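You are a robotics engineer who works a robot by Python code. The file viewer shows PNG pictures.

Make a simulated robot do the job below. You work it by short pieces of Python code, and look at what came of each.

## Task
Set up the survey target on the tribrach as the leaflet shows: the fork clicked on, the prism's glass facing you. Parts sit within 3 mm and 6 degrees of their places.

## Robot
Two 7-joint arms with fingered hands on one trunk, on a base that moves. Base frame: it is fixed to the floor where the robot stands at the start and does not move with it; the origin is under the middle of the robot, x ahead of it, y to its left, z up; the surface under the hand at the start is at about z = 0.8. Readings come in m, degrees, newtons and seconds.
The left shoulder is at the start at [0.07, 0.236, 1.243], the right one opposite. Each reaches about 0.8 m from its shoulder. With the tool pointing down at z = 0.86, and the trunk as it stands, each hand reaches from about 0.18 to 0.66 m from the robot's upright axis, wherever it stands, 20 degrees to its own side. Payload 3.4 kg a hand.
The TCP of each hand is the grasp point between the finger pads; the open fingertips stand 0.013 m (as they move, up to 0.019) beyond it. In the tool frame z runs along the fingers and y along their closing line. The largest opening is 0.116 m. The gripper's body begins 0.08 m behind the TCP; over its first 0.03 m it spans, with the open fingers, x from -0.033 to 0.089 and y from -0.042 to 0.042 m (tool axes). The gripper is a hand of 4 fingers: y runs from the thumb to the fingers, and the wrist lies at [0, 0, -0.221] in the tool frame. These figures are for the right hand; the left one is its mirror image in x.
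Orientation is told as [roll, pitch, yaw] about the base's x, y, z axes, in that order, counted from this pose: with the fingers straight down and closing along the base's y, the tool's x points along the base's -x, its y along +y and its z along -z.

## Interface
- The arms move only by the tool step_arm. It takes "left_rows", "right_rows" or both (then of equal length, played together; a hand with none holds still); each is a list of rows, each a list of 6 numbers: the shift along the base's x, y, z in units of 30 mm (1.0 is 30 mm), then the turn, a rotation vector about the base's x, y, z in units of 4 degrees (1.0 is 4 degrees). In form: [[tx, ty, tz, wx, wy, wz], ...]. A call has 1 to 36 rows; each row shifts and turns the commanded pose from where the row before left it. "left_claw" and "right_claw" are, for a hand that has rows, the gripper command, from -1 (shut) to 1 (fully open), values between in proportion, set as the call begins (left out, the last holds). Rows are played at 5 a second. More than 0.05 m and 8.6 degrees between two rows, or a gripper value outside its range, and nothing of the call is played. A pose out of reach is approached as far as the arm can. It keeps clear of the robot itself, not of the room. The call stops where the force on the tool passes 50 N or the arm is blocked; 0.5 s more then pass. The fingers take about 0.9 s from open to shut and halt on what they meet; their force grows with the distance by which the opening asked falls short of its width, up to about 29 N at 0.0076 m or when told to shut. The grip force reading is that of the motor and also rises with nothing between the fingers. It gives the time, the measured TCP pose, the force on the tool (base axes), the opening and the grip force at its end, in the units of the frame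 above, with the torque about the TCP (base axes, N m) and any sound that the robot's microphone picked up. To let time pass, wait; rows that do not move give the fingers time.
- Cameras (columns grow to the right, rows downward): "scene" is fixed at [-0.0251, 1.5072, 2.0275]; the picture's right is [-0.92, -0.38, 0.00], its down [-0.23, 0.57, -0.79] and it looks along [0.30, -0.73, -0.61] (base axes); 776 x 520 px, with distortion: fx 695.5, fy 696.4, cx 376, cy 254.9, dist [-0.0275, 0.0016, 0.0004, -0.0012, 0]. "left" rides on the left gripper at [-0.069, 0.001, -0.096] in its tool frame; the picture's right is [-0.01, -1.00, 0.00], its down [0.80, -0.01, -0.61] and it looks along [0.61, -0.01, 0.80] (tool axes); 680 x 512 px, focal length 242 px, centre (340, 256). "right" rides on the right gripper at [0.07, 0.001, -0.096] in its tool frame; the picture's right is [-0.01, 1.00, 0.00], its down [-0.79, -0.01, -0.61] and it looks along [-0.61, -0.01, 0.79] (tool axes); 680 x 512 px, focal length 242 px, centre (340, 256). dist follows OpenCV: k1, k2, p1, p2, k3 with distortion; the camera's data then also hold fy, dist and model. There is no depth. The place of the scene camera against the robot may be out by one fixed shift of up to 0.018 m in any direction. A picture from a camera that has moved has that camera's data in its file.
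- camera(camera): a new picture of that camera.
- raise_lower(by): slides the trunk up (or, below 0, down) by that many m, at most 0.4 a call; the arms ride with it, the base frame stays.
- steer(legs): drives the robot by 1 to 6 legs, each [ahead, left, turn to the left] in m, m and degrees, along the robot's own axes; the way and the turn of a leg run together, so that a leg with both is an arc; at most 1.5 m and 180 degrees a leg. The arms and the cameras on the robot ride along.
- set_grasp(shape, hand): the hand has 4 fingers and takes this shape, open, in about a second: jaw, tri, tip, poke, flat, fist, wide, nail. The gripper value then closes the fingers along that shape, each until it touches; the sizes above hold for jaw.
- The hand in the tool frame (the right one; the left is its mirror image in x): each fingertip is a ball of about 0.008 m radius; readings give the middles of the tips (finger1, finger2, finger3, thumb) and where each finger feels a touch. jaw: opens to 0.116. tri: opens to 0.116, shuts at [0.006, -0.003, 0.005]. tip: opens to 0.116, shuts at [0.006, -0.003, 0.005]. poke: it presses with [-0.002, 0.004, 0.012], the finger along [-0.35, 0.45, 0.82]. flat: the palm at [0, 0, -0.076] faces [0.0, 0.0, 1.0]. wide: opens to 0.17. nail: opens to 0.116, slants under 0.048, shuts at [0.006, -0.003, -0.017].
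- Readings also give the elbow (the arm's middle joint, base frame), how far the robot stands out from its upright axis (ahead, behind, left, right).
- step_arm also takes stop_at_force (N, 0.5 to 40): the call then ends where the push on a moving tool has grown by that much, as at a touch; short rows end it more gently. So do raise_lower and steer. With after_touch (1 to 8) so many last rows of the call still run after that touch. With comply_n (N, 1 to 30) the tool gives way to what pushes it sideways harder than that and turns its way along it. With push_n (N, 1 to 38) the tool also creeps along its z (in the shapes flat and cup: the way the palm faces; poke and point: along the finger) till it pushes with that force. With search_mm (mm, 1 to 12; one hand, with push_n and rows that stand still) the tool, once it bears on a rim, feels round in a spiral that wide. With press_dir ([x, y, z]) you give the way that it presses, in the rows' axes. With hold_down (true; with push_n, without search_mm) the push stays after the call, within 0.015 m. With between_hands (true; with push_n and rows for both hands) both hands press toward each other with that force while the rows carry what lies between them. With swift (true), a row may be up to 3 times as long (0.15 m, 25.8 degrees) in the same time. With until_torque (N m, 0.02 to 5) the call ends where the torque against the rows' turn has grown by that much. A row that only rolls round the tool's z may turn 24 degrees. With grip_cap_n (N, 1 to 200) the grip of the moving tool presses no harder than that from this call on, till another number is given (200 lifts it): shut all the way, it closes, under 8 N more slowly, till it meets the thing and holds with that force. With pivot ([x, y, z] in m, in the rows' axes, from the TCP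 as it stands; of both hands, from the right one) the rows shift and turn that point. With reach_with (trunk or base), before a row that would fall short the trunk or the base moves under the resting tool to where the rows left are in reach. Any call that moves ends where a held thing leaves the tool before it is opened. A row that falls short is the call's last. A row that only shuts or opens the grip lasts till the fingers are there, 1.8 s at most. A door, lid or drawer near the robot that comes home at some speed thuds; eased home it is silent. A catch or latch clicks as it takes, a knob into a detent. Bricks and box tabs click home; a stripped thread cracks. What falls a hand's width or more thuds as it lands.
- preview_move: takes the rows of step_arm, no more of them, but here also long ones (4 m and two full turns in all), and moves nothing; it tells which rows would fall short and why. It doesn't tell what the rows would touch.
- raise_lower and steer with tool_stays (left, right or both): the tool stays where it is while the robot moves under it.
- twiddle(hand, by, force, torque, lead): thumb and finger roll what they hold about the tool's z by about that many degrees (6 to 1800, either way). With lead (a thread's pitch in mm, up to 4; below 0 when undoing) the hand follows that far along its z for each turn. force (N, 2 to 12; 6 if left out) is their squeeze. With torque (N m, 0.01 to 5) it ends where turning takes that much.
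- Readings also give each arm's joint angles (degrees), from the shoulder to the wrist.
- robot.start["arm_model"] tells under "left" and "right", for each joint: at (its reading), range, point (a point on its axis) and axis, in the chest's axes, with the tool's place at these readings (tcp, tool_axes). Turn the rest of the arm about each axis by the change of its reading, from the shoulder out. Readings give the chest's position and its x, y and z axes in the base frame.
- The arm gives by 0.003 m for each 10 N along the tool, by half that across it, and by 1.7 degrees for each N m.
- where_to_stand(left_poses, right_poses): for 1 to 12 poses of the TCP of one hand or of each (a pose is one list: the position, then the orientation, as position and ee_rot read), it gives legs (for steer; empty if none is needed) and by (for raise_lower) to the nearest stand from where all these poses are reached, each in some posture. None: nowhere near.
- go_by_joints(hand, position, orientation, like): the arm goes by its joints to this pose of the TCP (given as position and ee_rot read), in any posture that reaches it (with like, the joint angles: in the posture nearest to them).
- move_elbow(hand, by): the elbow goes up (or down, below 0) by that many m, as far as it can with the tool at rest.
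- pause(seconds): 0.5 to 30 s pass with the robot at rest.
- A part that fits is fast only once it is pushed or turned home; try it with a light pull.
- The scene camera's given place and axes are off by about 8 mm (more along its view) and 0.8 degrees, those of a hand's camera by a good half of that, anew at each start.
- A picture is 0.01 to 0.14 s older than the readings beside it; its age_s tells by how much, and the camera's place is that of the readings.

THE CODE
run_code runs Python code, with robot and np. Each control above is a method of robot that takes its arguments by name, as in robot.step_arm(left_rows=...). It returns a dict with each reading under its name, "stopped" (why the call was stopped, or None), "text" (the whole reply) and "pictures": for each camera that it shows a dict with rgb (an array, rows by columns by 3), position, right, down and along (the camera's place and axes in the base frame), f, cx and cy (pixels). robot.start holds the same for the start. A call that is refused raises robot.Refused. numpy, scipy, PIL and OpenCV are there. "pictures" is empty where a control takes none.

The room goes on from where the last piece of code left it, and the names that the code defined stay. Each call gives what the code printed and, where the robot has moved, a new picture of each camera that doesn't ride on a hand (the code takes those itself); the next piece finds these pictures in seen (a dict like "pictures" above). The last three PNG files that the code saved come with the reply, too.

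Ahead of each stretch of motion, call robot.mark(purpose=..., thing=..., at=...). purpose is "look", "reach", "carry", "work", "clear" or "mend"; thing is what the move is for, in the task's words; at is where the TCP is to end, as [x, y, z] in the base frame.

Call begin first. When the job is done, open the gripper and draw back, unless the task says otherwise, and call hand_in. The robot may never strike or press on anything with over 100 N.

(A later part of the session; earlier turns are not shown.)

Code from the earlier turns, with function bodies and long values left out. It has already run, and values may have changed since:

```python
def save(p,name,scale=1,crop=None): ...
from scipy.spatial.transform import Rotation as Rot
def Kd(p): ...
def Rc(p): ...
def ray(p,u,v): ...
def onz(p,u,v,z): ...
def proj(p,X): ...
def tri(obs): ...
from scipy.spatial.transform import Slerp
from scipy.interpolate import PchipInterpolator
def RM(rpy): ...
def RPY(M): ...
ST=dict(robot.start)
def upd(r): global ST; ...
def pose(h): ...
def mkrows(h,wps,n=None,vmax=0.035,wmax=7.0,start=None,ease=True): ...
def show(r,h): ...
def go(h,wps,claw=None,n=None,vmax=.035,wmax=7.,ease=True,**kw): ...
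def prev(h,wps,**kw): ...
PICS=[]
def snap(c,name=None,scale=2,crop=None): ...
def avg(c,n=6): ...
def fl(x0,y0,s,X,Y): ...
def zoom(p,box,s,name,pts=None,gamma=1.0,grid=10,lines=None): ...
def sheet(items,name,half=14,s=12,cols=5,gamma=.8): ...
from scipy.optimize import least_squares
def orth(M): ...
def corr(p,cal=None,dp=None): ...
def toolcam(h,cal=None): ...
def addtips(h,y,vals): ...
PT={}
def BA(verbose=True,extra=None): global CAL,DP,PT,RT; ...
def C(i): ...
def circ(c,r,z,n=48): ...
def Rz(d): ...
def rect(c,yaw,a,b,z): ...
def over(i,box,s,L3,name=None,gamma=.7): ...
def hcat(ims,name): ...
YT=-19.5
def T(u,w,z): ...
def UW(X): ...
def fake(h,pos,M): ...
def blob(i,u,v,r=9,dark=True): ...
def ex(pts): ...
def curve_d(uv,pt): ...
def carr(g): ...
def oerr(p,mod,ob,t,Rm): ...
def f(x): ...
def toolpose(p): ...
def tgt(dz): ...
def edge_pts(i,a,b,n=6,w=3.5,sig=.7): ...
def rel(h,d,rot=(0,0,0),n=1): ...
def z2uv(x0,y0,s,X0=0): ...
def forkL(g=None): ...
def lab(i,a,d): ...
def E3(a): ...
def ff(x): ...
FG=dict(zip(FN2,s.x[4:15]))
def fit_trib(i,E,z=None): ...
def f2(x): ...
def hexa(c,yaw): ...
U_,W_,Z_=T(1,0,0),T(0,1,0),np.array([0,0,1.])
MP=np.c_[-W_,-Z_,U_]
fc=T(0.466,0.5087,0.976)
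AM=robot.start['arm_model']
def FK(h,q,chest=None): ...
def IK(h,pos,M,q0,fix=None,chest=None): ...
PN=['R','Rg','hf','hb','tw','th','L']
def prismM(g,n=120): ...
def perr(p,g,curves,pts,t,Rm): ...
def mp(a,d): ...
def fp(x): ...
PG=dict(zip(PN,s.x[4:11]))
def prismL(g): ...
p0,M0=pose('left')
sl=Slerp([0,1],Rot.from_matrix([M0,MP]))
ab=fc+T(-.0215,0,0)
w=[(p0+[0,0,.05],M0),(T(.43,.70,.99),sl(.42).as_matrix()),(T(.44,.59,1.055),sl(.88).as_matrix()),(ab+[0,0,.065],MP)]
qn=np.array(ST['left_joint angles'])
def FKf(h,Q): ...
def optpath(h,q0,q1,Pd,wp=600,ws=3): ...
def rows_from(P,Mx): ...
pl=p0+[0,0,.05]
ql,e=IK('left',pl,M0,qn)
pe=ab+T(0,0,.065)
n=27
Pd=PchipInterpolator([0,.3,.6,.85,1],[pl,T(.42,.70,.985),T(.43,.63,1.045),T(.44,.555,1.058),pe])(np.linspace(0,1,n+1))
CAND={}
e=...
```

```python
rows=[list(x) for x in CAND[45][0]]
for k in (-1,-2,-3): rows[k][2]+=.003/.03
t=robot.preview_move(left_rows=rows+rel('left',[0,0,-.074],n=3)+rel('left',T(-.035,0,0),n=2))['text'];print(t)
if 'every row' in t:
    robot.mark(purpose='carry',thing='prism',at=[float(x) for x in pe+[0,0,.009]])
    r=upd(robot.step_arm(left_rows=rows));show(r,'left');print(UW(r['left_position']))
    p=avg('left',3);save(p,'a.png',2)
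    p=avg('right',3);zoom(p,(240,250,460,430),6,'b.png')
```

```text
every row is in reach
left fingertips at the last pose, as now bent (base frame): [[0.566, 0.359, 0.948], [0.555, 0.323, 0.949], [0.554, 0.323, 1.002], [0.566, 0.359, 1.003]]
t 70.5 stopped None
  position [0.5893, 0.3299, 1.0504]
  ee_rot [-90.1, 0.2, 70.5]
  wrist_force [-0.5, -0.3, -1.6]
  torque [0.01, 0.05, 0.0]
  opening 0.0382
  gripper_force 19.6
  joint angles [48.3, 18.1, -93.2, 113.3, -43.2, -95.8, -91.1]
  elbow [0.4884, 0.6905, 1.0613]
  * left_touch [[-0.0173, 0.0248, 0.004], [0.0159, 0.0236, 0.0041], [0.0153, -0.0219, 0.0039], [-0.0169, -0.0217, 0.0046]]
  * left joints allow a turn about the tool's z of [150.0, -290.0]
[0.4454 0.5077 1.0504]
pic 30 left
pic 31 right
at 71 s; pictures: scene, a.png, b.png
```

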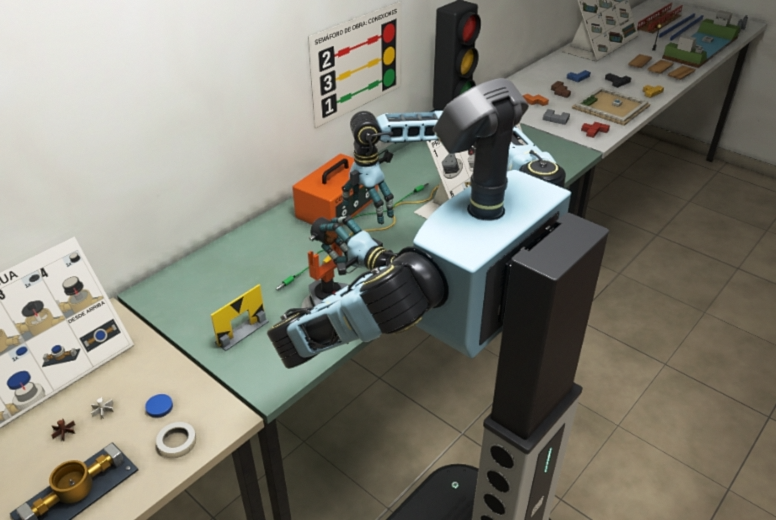

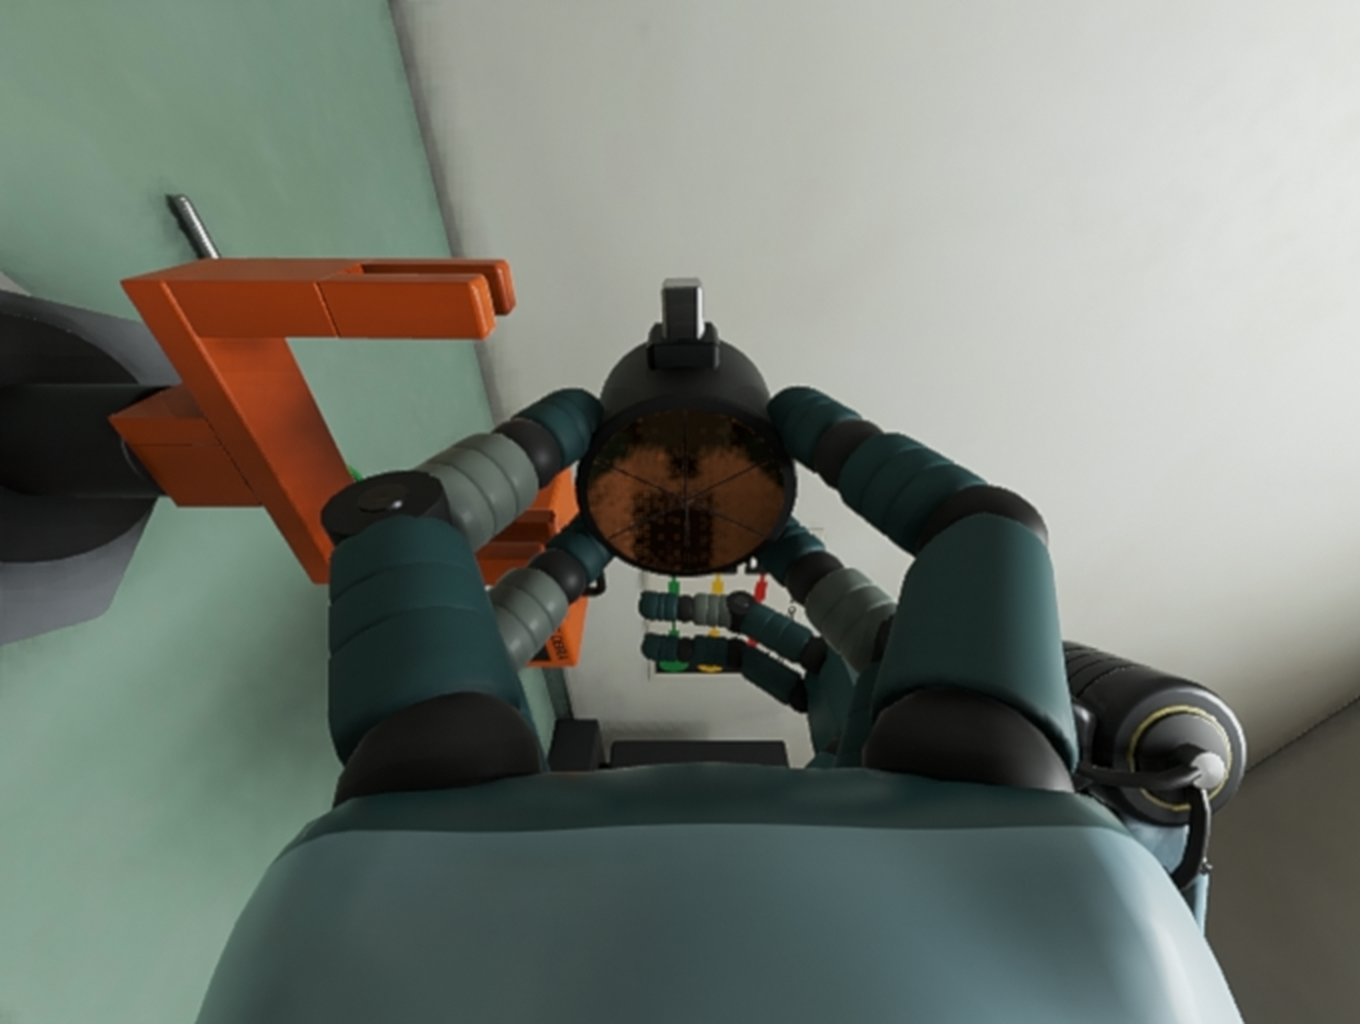

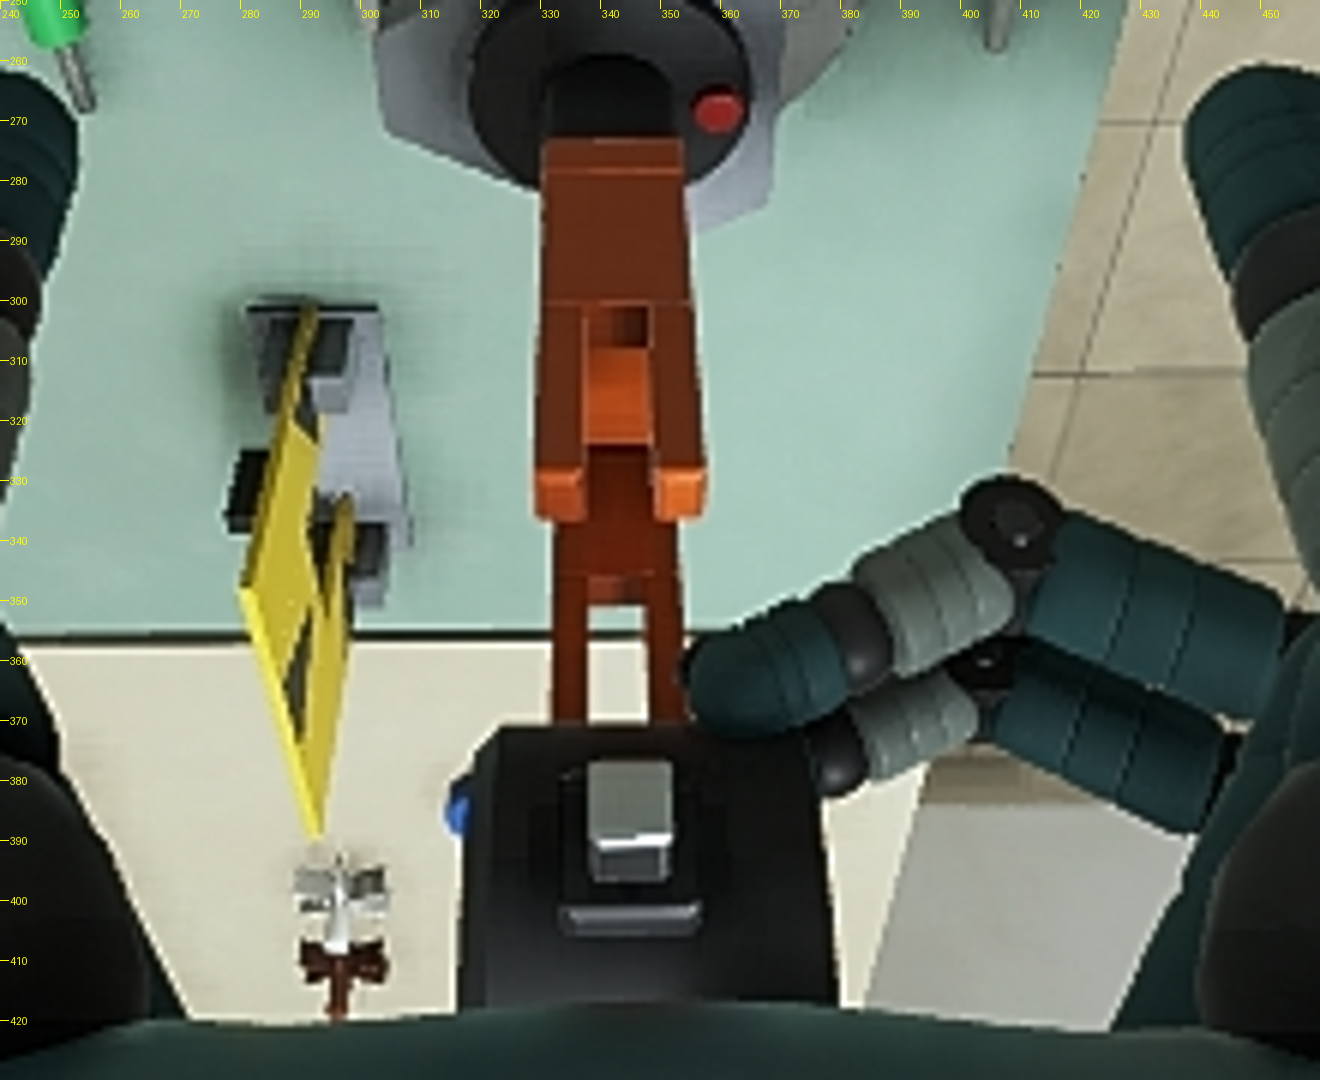

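```python
zoom(PICS[30],(50,115,280,305),7,'a.png',gamma=.7)
zoom(PICS[30],(275,125,415,300),7,'b.png',gamma=.5)
zoom(PICS[31],(305,265,390,420),8,'c.png',gamma=.6)
```

```text
at 71 s; pictures: a.png, b.png, c.png
```

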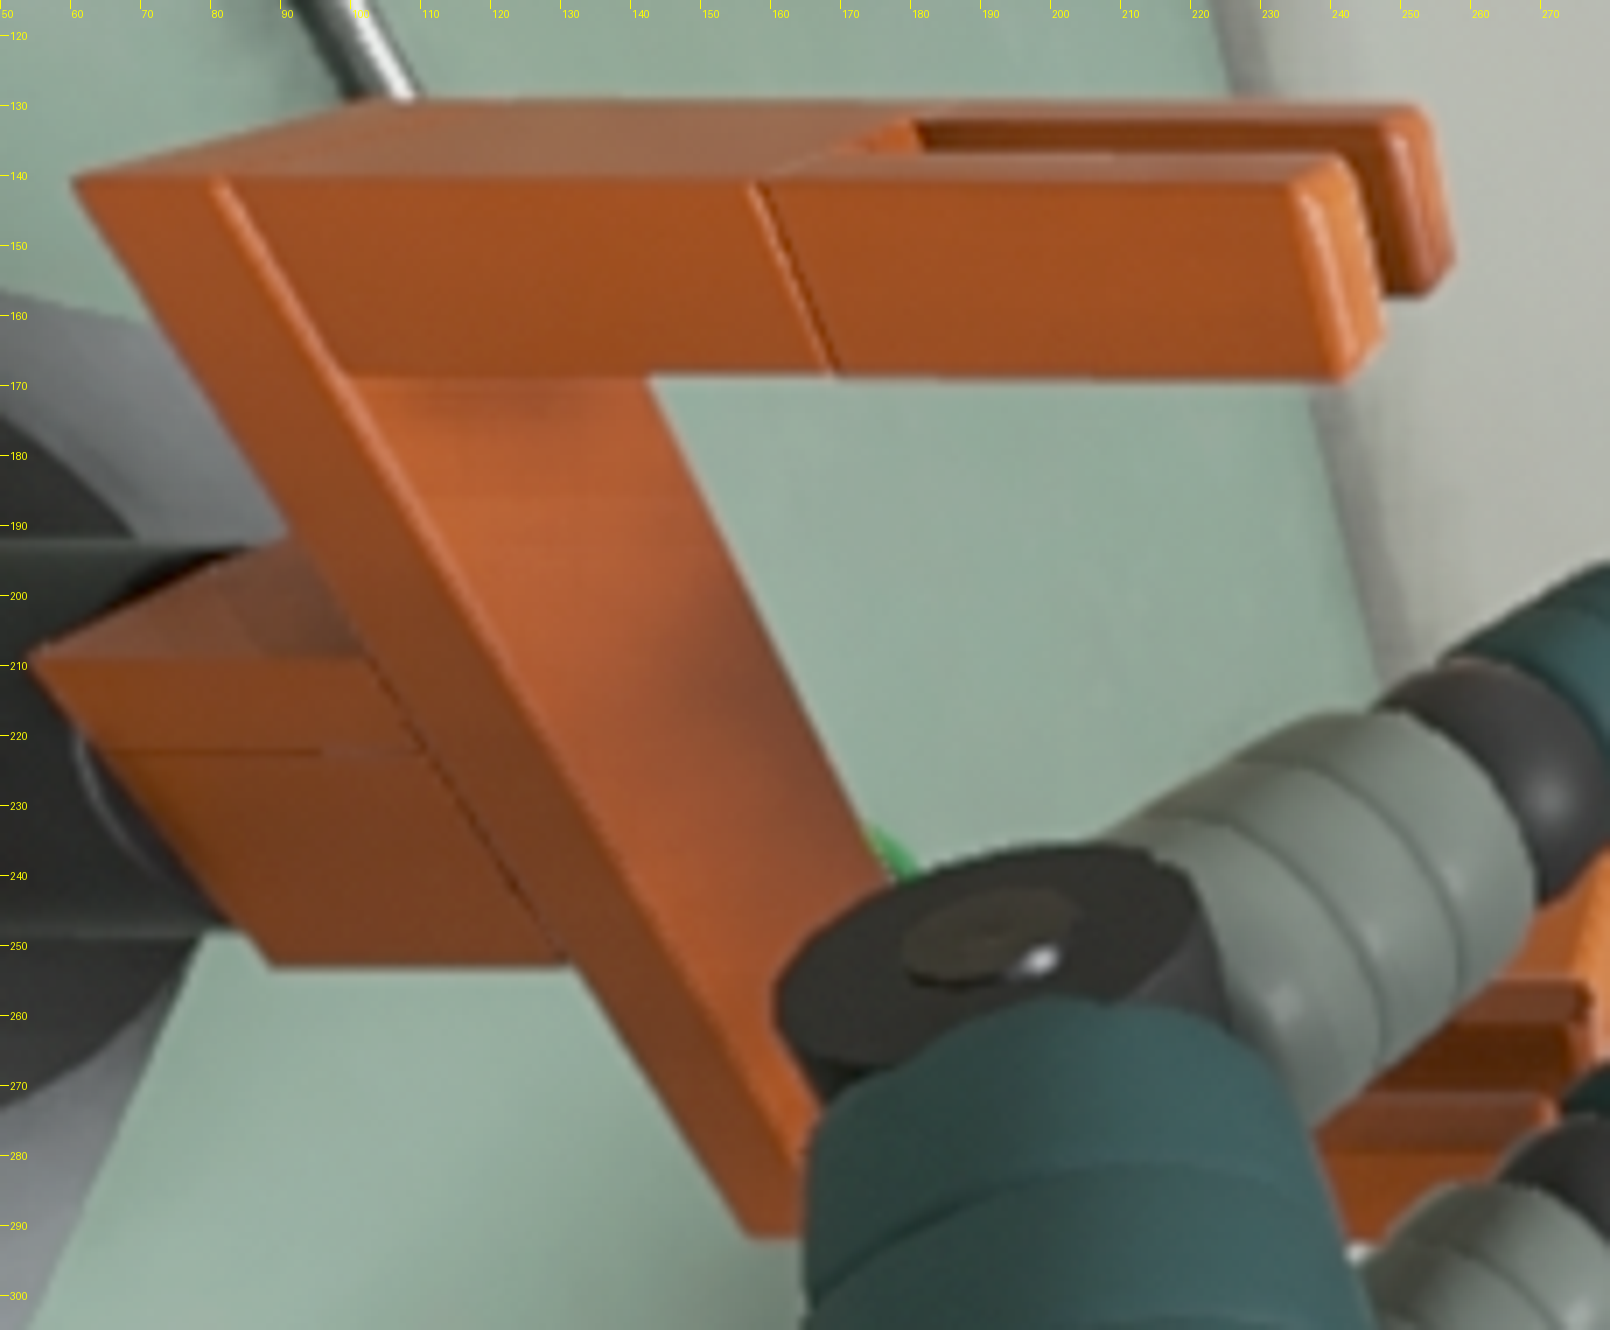

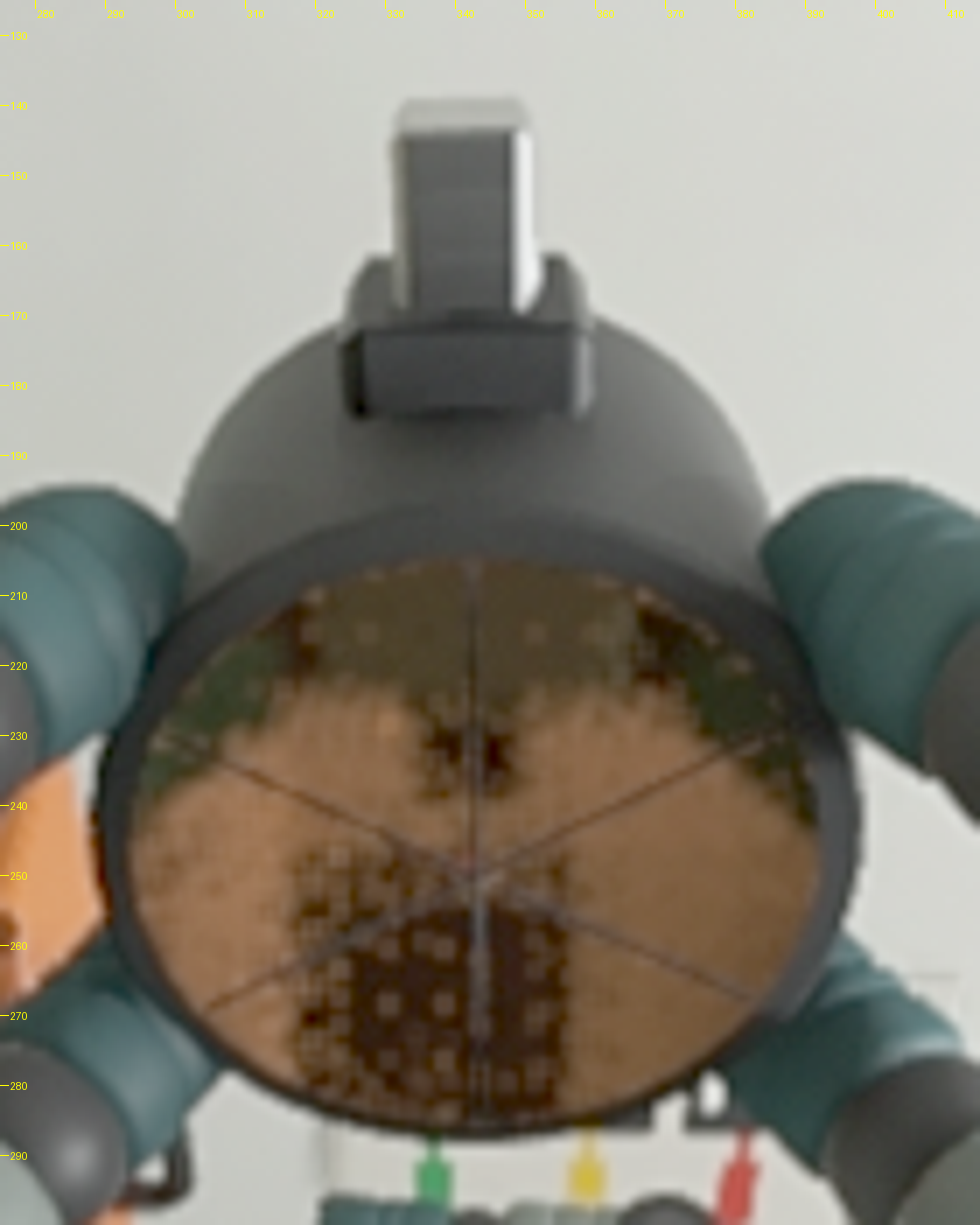

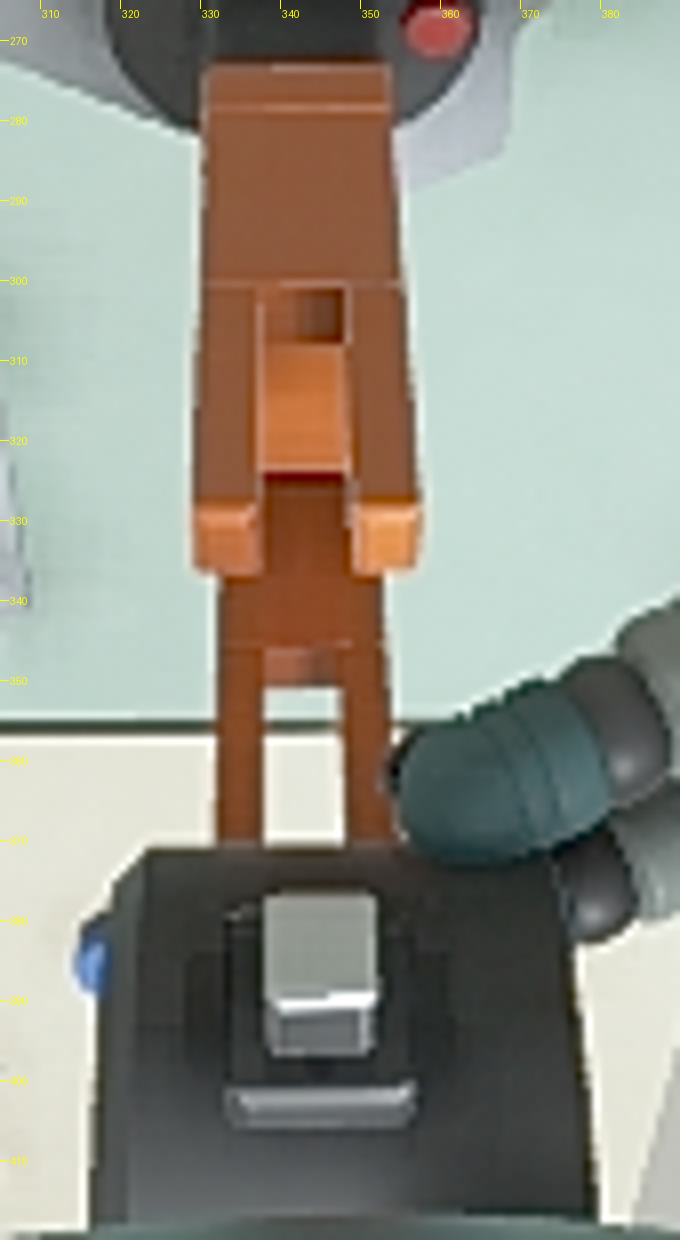

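```python
a30=z2uv(50,115,7);b30=z2uv(275,125,7);a31=z2uv(305,265,8)
F30=lab(30,a30,{'-D,Wo,z1':(70,180),'D,Wo,z1':(365,100),'-D,Wo,z2':(217,180),'-D,Wi,z2':(340,376),'-D,Wo,z3':(754,182),'-D,Wi,z3':(836,376),'S,Wo,z3':(912,119),'-S,Wo,z3':(823,152),'-D,Wo,zc':(1295,183),'-D,Wi,zc':(1340,381),'-D,B,0':(28,657),'-D,-B,0':(270,967),'-D,B,z1':(364,657),'-D,-B,z1':(573,967),'-D,-Wo,z1':(748,1238)})
F31=lab(31,a31,{'D,-Wo,z1':(204,63),'-D,-Wo,z1':(392,63),'D,-Wo,z2':(203,107),'-D,-Wo,z2':(393,107),'D,-Wo,z3':(199,286),'S,-Wo,z3':(260,286),'-S,-Wo,z3':(349,286),'-D,-Wo,z3':(404,286),'S,-Wi,z3':(260,344),'-S,-Wi,z3':(349,344),'D,-Wo,zc':(193,502),'-D,-Wo,zc':(421,502),'D,Wi,z3':(218,644),'-D,Wi,z3':(388,644),'S,Wo,z3':(263,687),'-S,Wo,z3':(344,687)})
P30=(mp(b30,dict(fr=[(95,830),(861,830),(478,1138),(470,505)],gl=[(130,840),(820,845),(473,558)],bk=[(250,375),(700,375)])),mp(b30,{'0,0,hf+.0005':(477,880),'L,tw,th':(392,131),'L,-tw,th':(532,128),'L,tw,-th':(398,100),'L,-tw,-th':(526,98)}))
P31=(mp(a31,dict(fr=[(600,1215),(578,960)],bk=[(88,1215),(100,1010)])),mp(a31,{'-L,tw,-th':(265,890),'-L,tw,th':(377,889),'-L,-tw,-th':(266,1005),'-L,-tw,th':(379,1002)}))
RP0=np.c_[W_,-Z_,-U_]
def RV(v): return Rot.from_rotvec(Rz(YT)@np.radians(v)).as_matrix()
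pg0=np.array([PG[k] for k in PN])
def fj(x):
    tf,Rf=T(*x[:3]),RV(x[3:6])@Rz(YT);tq,Rq=T(*x[6:9]),RV(x[9:12])@RP0
    g=dict(zip(PN,x[12:19]));e=[]
    cp={30:corr(PICS[30],None,x[19:25]),31:corr(PICS[31],None,x[25:31])}
    for i,sx,uv in F30+F31: e+=list(proj(cp[i],Rf@np.array(eval(sx,dict(FG)))+tf)[0]-uv)
    e+=perr(cp[30],g,*P30,tq,Rq)+perr(cp[31],g,*P31,tq,Rq)
    return np.r_[np.array(e)/.5,(x[12:19]-pg0)/np.r_[.0004,.0004,.0007,.001,.0004,.0004,.0004],x[19:25]/np.r_[[.0001]*3,[.0005]*3],x[25:31]/np.r_[[.0015]*3,[.005]*3],x[3:5]/.5]
s=least_squares(fj,np.r_[.466,.5087,.9045,0,0,0,.467,.508,1.05,0,0,0,pg0,np.zeros(12)],x_scale=[.001]*3+[1]*3+[.001]*3+[1]*3+[.001]*19,loss='soft_l1')
x=s.x;print('fork',x[:6]);print('prism',x[6:12]);print(dict(zip(PN,np.round(x[12:19]*1000,1))),x[19:]);print(np.round(s.fun/2,1))
FKt,FKR=T(*x[:3]),RV(x[3:6])@Rz(YT);PRt,PRR=T(*x[6:9]),RV(x[9:12])@RP0;PG=dict(zip(PN,x[12:19]))
tp,M=toolpose(PICS[30]);tinP=M.T@(PRt-tp);RinP=M.T@PRR;print(UW(tp),tinP)
print('prism in fork frame',FKR.T@(PRt-FKt))
```

```text
fork [ 0.4671  0.5086  0.904  -0.1752  0.086  -0.0629]
prism [ 0.4671  0.5072  1.0502 -1.8787 -0.5128 -0.5449]
{'R': np.float64(27.6), 'Rg': np.float64(24.6), 'hf': np.float64(25.9), 'hb': np.float64(21.5), 'tw': np.float64(4.7), 'th': np.float64(5.1), 'L': np.float64(45.0)} [-0.     -0.     -0.      0.      0.     -0.     -0.0014 -0.0004 -0.0014
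 -0.0014  0.0019 -0.0002]
[-1.4  0.1  2.6 -0.1  0.1  0.1 -1.  -0.3  0.2  0.1  0.  -0.1 -0.3  0.4
  0.   0.5 -0.   0.2  0.1 -0.7 -0.3 -0.4  0.4  0.2  0.7 -0.3 -0.1  0.1
 -0.  -0.1  0.6 -0.2 -0.3 -0.4  0.5  0.  -0.1 -0.2  0.1 -0.2 -0.1 -0.2
 -0.4 -0.3  0.2 -0.4  0.1  0.2 -0.5  0.1 -0.2  0.6  0.1  0.4 -0.   0.2
  0.1  0.   0.6  0.1 -0.7  0.  -0.4 -0.1 -0.5  0.4  0.5 -0.  -0.3  0.
  0.3 -0.1 -1.2 -0.1  0.3  0.2  0.1 -0.3 -0.1  0.3 -0.3  0.2 -0.3  0.4
 -0.2  0.   0.5 -0.4  0.5 -0.  -0.5  0.1 -0.3 -0.2  0.   0.   1.5  0.2
 -0.1  0.1 -0.  -0.  -0.   0.   0.  -0.  -0.5 -0.1 -0.5 -0.1  0.2 -0.
 -0.2  0.1]
[0.4441 0.5063 1.0506] [-0.0009  0.0004  0.023 ]
prism in fork frame [-0.0002 -0.0019  0.1462]
at 71 s; pictures: none, as the robot has not moved
```

```python
goalR=RV([-.1,0,-.06])@RP0
goal=FKt+T(0,.0002,.110)
dr=np.degrees(Rot.from_matrix(goalR@PRR.T).as_rotvec())
d2=goal-PRt-np.cross(np.radians(dr),PRt-tp);print(UW(d2),UW(dr))
rows=rel('left',d2*[1,1,.6]/1,dr,2)+rel('left',d2*[0,0,.4],n=2)
robot.mark(purpose='carry',thing='prism',at=[float(v) for v in tp+d2-[0,0,.038]])
r=upd(robot.step_arm(left_rows=rows));show(r,'left')
pl_=avg('left',3);il=len(PICS)-1
pr_=avg('right',3);ir=len(PICS)-1
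tp,M=toolpose(pl_);PRt=tp+M@tinP;PRR=M@RinP;print(UW(PRt-FKt),UW(np.degrees(Rot.from_matrix(PRR@RP0.T).as_rotvec())))
LL=[l@FKR.T+FKt for l in forkL()]+[l@PRR.T+PRt for l in prismL(PG)]
over(il,(110,115,410,305),6,LL,'a.png')
cr=corr(pr_,None,x[25:31])
hcat([over(cr,(305,265,390,400),8,LL),zoom(pr_,(305,265,390,400),8,None,gamma=.6)],'b.png')
```

```text
[ 0.      0.0014 -0.0361] [1.7789 0.5123 0.4845]
t 72.1 stopped None
  position [0.5892, 0.3306, 1.0144]
  ee_rot [-89.9, -1.6, 71.1]
  wrist_force [0.0, 0.0, -2.3]
  torque [0.0, 0.05, -0.01]
  opening 0.0382
  gripper_force 19.9
  joint angles [47.0, 17.5, -96.5, 108.3, -44.9, -95.3, -87.6]
  elbow [0.479, 0.6879, 1.0563]
  * left_touch [[-0.0179, 0.0239, 0.004], [0.0163, 0.0233, 0.0044], [0.0148, -0.022, 0.0039], [-0.0169, -0.0218, 0.0034]]
  * left joints allow a turn about the tool's z of [140.0, -280.0]
pic 32 left
pic 33 right
[0.0001 0.0018 0.1109] [-0.2105 -0.2824  0.0426]
at 72 s; pictures: scene, a.png, b.png
```

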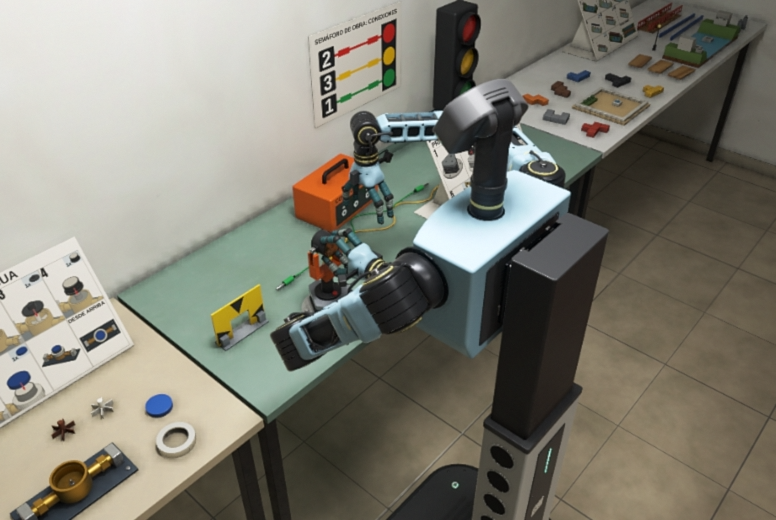

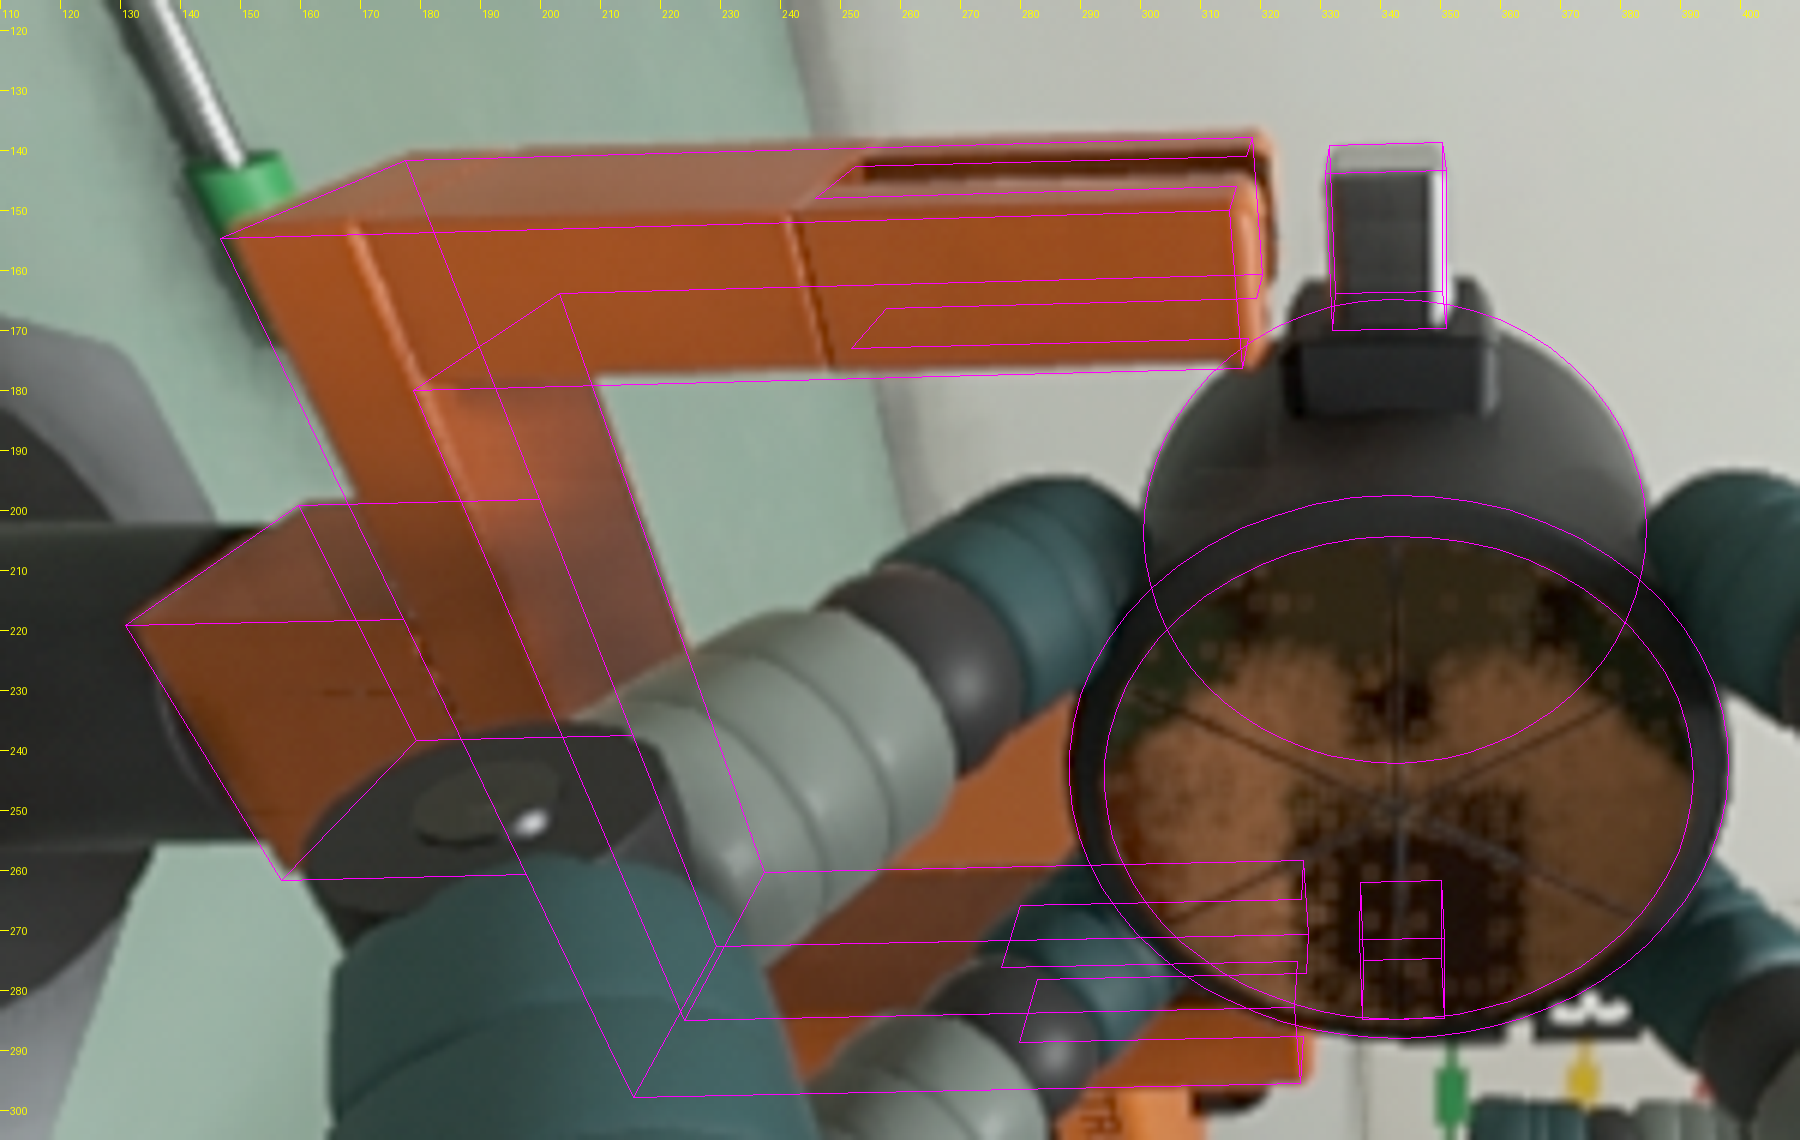

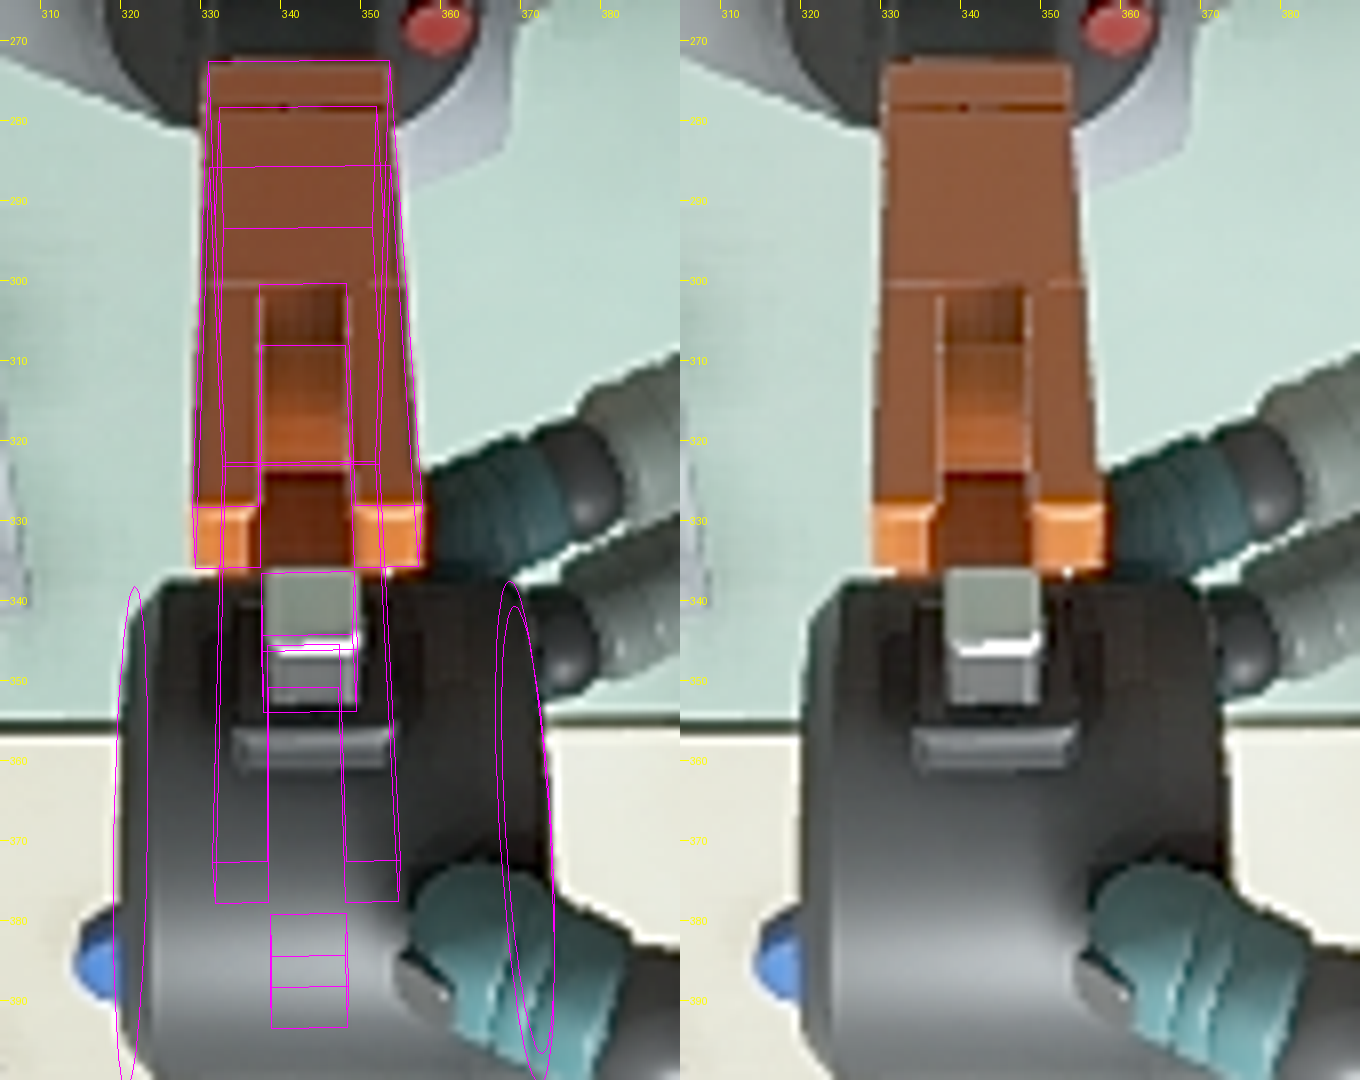

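```python
rows=rel('left',T(0,-.0006,-.002))+rel('left',[0,0,-.04],n=10)
robot.mark(purpose='carry',thing='prism',at=[0.589,0.330,0.975])
r=upd(robot.step_arm(left_rows=rows,stop_at_force=4));show(r,'left');print(UW(r['left_position']))
pl_=avg('left',3);il=len(PICS)-1
pr_=avg('right',3);ir=len(PICS)-1
tp,M=toolpose(pl_);PRt=tp+M@tinP;PRR=M@RinP;print(UW(PRt-FKt),UW(np.degrees(Rot.from_matrix(PRR@RP0.T).as_rotvec())))
LL=[l@FKR.T+FKt for l in forkL()]+[l@PRR.T+PRt for l in prismL(PG)]
zoom(pl_,(170,115,450,305),6,'a.png',gamma=.6)
cr=corr(pr_,None,x[25:31])
hcat([over(cr,(305,265,400,390),8,LL),zoom(pr_,(305,265,400,390),8,None,gamma=.6)],'b.png')
```

```text
t 75.1 stopped stopped in row 11 (left hand): the force on the tool changed by as much as was asked; the commanded pose now lies on the row's line, as far along as the tool got
  position [0.5908, 0.3302, 0.9751]
  ee_rot [-89.9, -1.6, 71.1]
  wrist_force [-0.3, -0.4, -0.7]
  torque [-0.03, 0.01, -0.02]
  opening 0.0386
  gripper_force 19.3
  joint angles [44.1, 16.2, -98.4, 101.3, -47.6, -93.1, -82.4]
  elbow [0.4734, 0.6869, 1.0465]
  * left_touch [[-0.0171, 0.023, 0.0038], [0.0157, 0.0224, 0.0043], [0.0152, -0.0222, 0.0037], [-0.0179, -0.0227, 0.0036]]
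  * left joints allow a turn about the tool's z of [140.0, -270.0]
  * stopped in row 11 (left hand) the force on the tool changed by as much as was asked; the commanded pose now lies on the row's line, as far along as the tool got
[0.4467 0.5085 0.9751]
pic 34 left
pic 35 right
[0.0016 0.     0.072 ] [-0.2343 -0.168   0.1107]
at 75 s; pictures: scene, a.png, b.png
```

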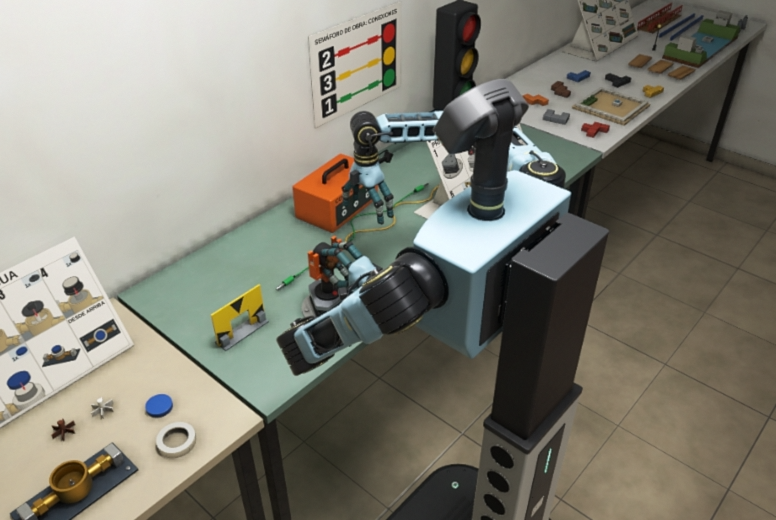

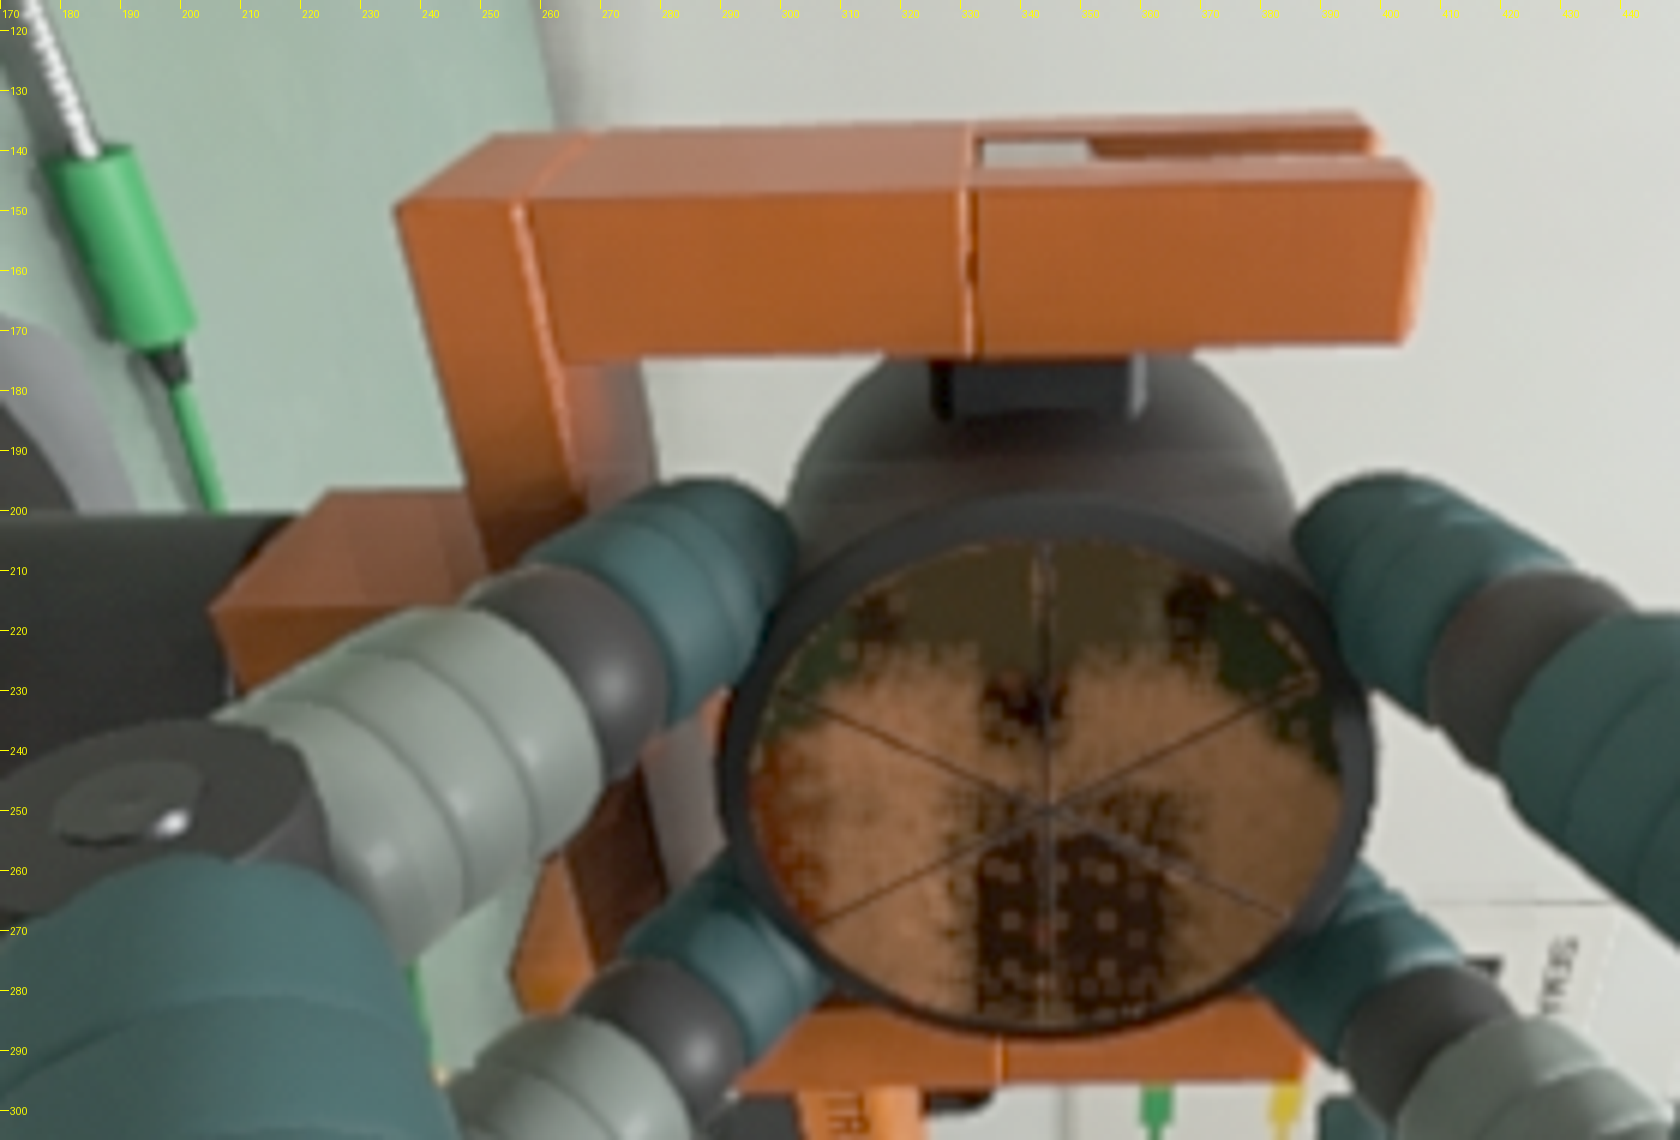

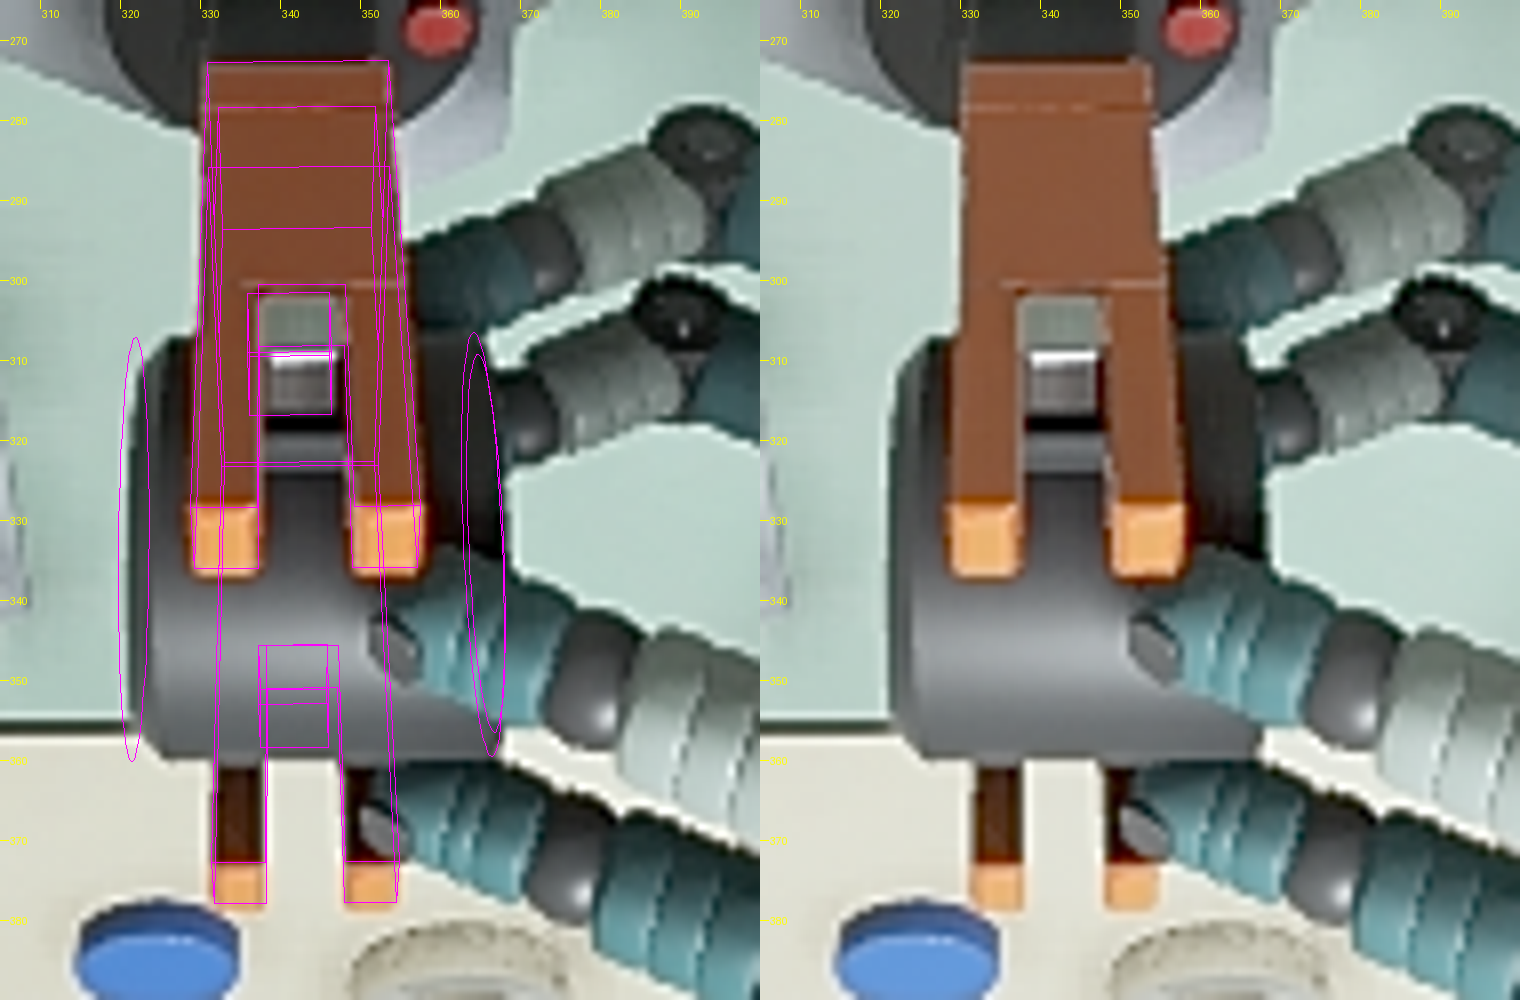

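```python
for k in ('nR','nL','tri','plT','stand'): print(k,UW(PT[k]))
p0,M0=pose('left');MV=RM([0,0,70.5]);sl=Slerp([0,1],Rot.from_matrix([M0,MV]))
pa=T(.5675,.7208,.945)
w=[(p0+T(-.03,0,0),M0),(T(.408,.58,.995),sl(.12).as_matrix()),(T(.49,.69,1.0),sl(.65).as_matrix()),(pa,MV)]
prev('left',w,vmax=.03,wmax=7)
pp=T(.447,.5087,1.06)
prev('left',w+[(pa-[0,0,.06],MV),(pa+[0,0,.05],MV),(pp+[0,0,.06],MV),(pp,MV)],vmax=.045,wmax=8)
hcat([zoom(PICS[18],(95,365,160,470),8,None,gamma=.6),zoom(PICS[20],(60,415,145,512),8,None,gamma=.6),zoom(PICS[33],(265,295,315,395),8,None,gamma=.6)],'a.png')
```

```text
nR [0.5665 0.6913 0.8599]
nL [0.5658 0.7496 0.8605]
tri [0.5657 0.7209 0.8646]
plT [0.5663 0.6449 0.9105]
stand [0.5457 0.651  0.8038]
18 every row is in reach
left fingertips at the last pose, as now bent (base frame): [[0.755, 0.518, 0.941], [0.743, 0.482, 0.941], [0.791, 0.465, 0.941], [0.806, 0.5, 0.941]]
28 every row is in reach
left fingertips at the last pose, as now bent (base frame): [[0.571, 0.359, 1.056], [0.559, 0.322, 1.056], [0.607, 0.305, 1.056], [0.622, 0.34, 1.056]]
at 75 s; pictures: scene, a.png
```

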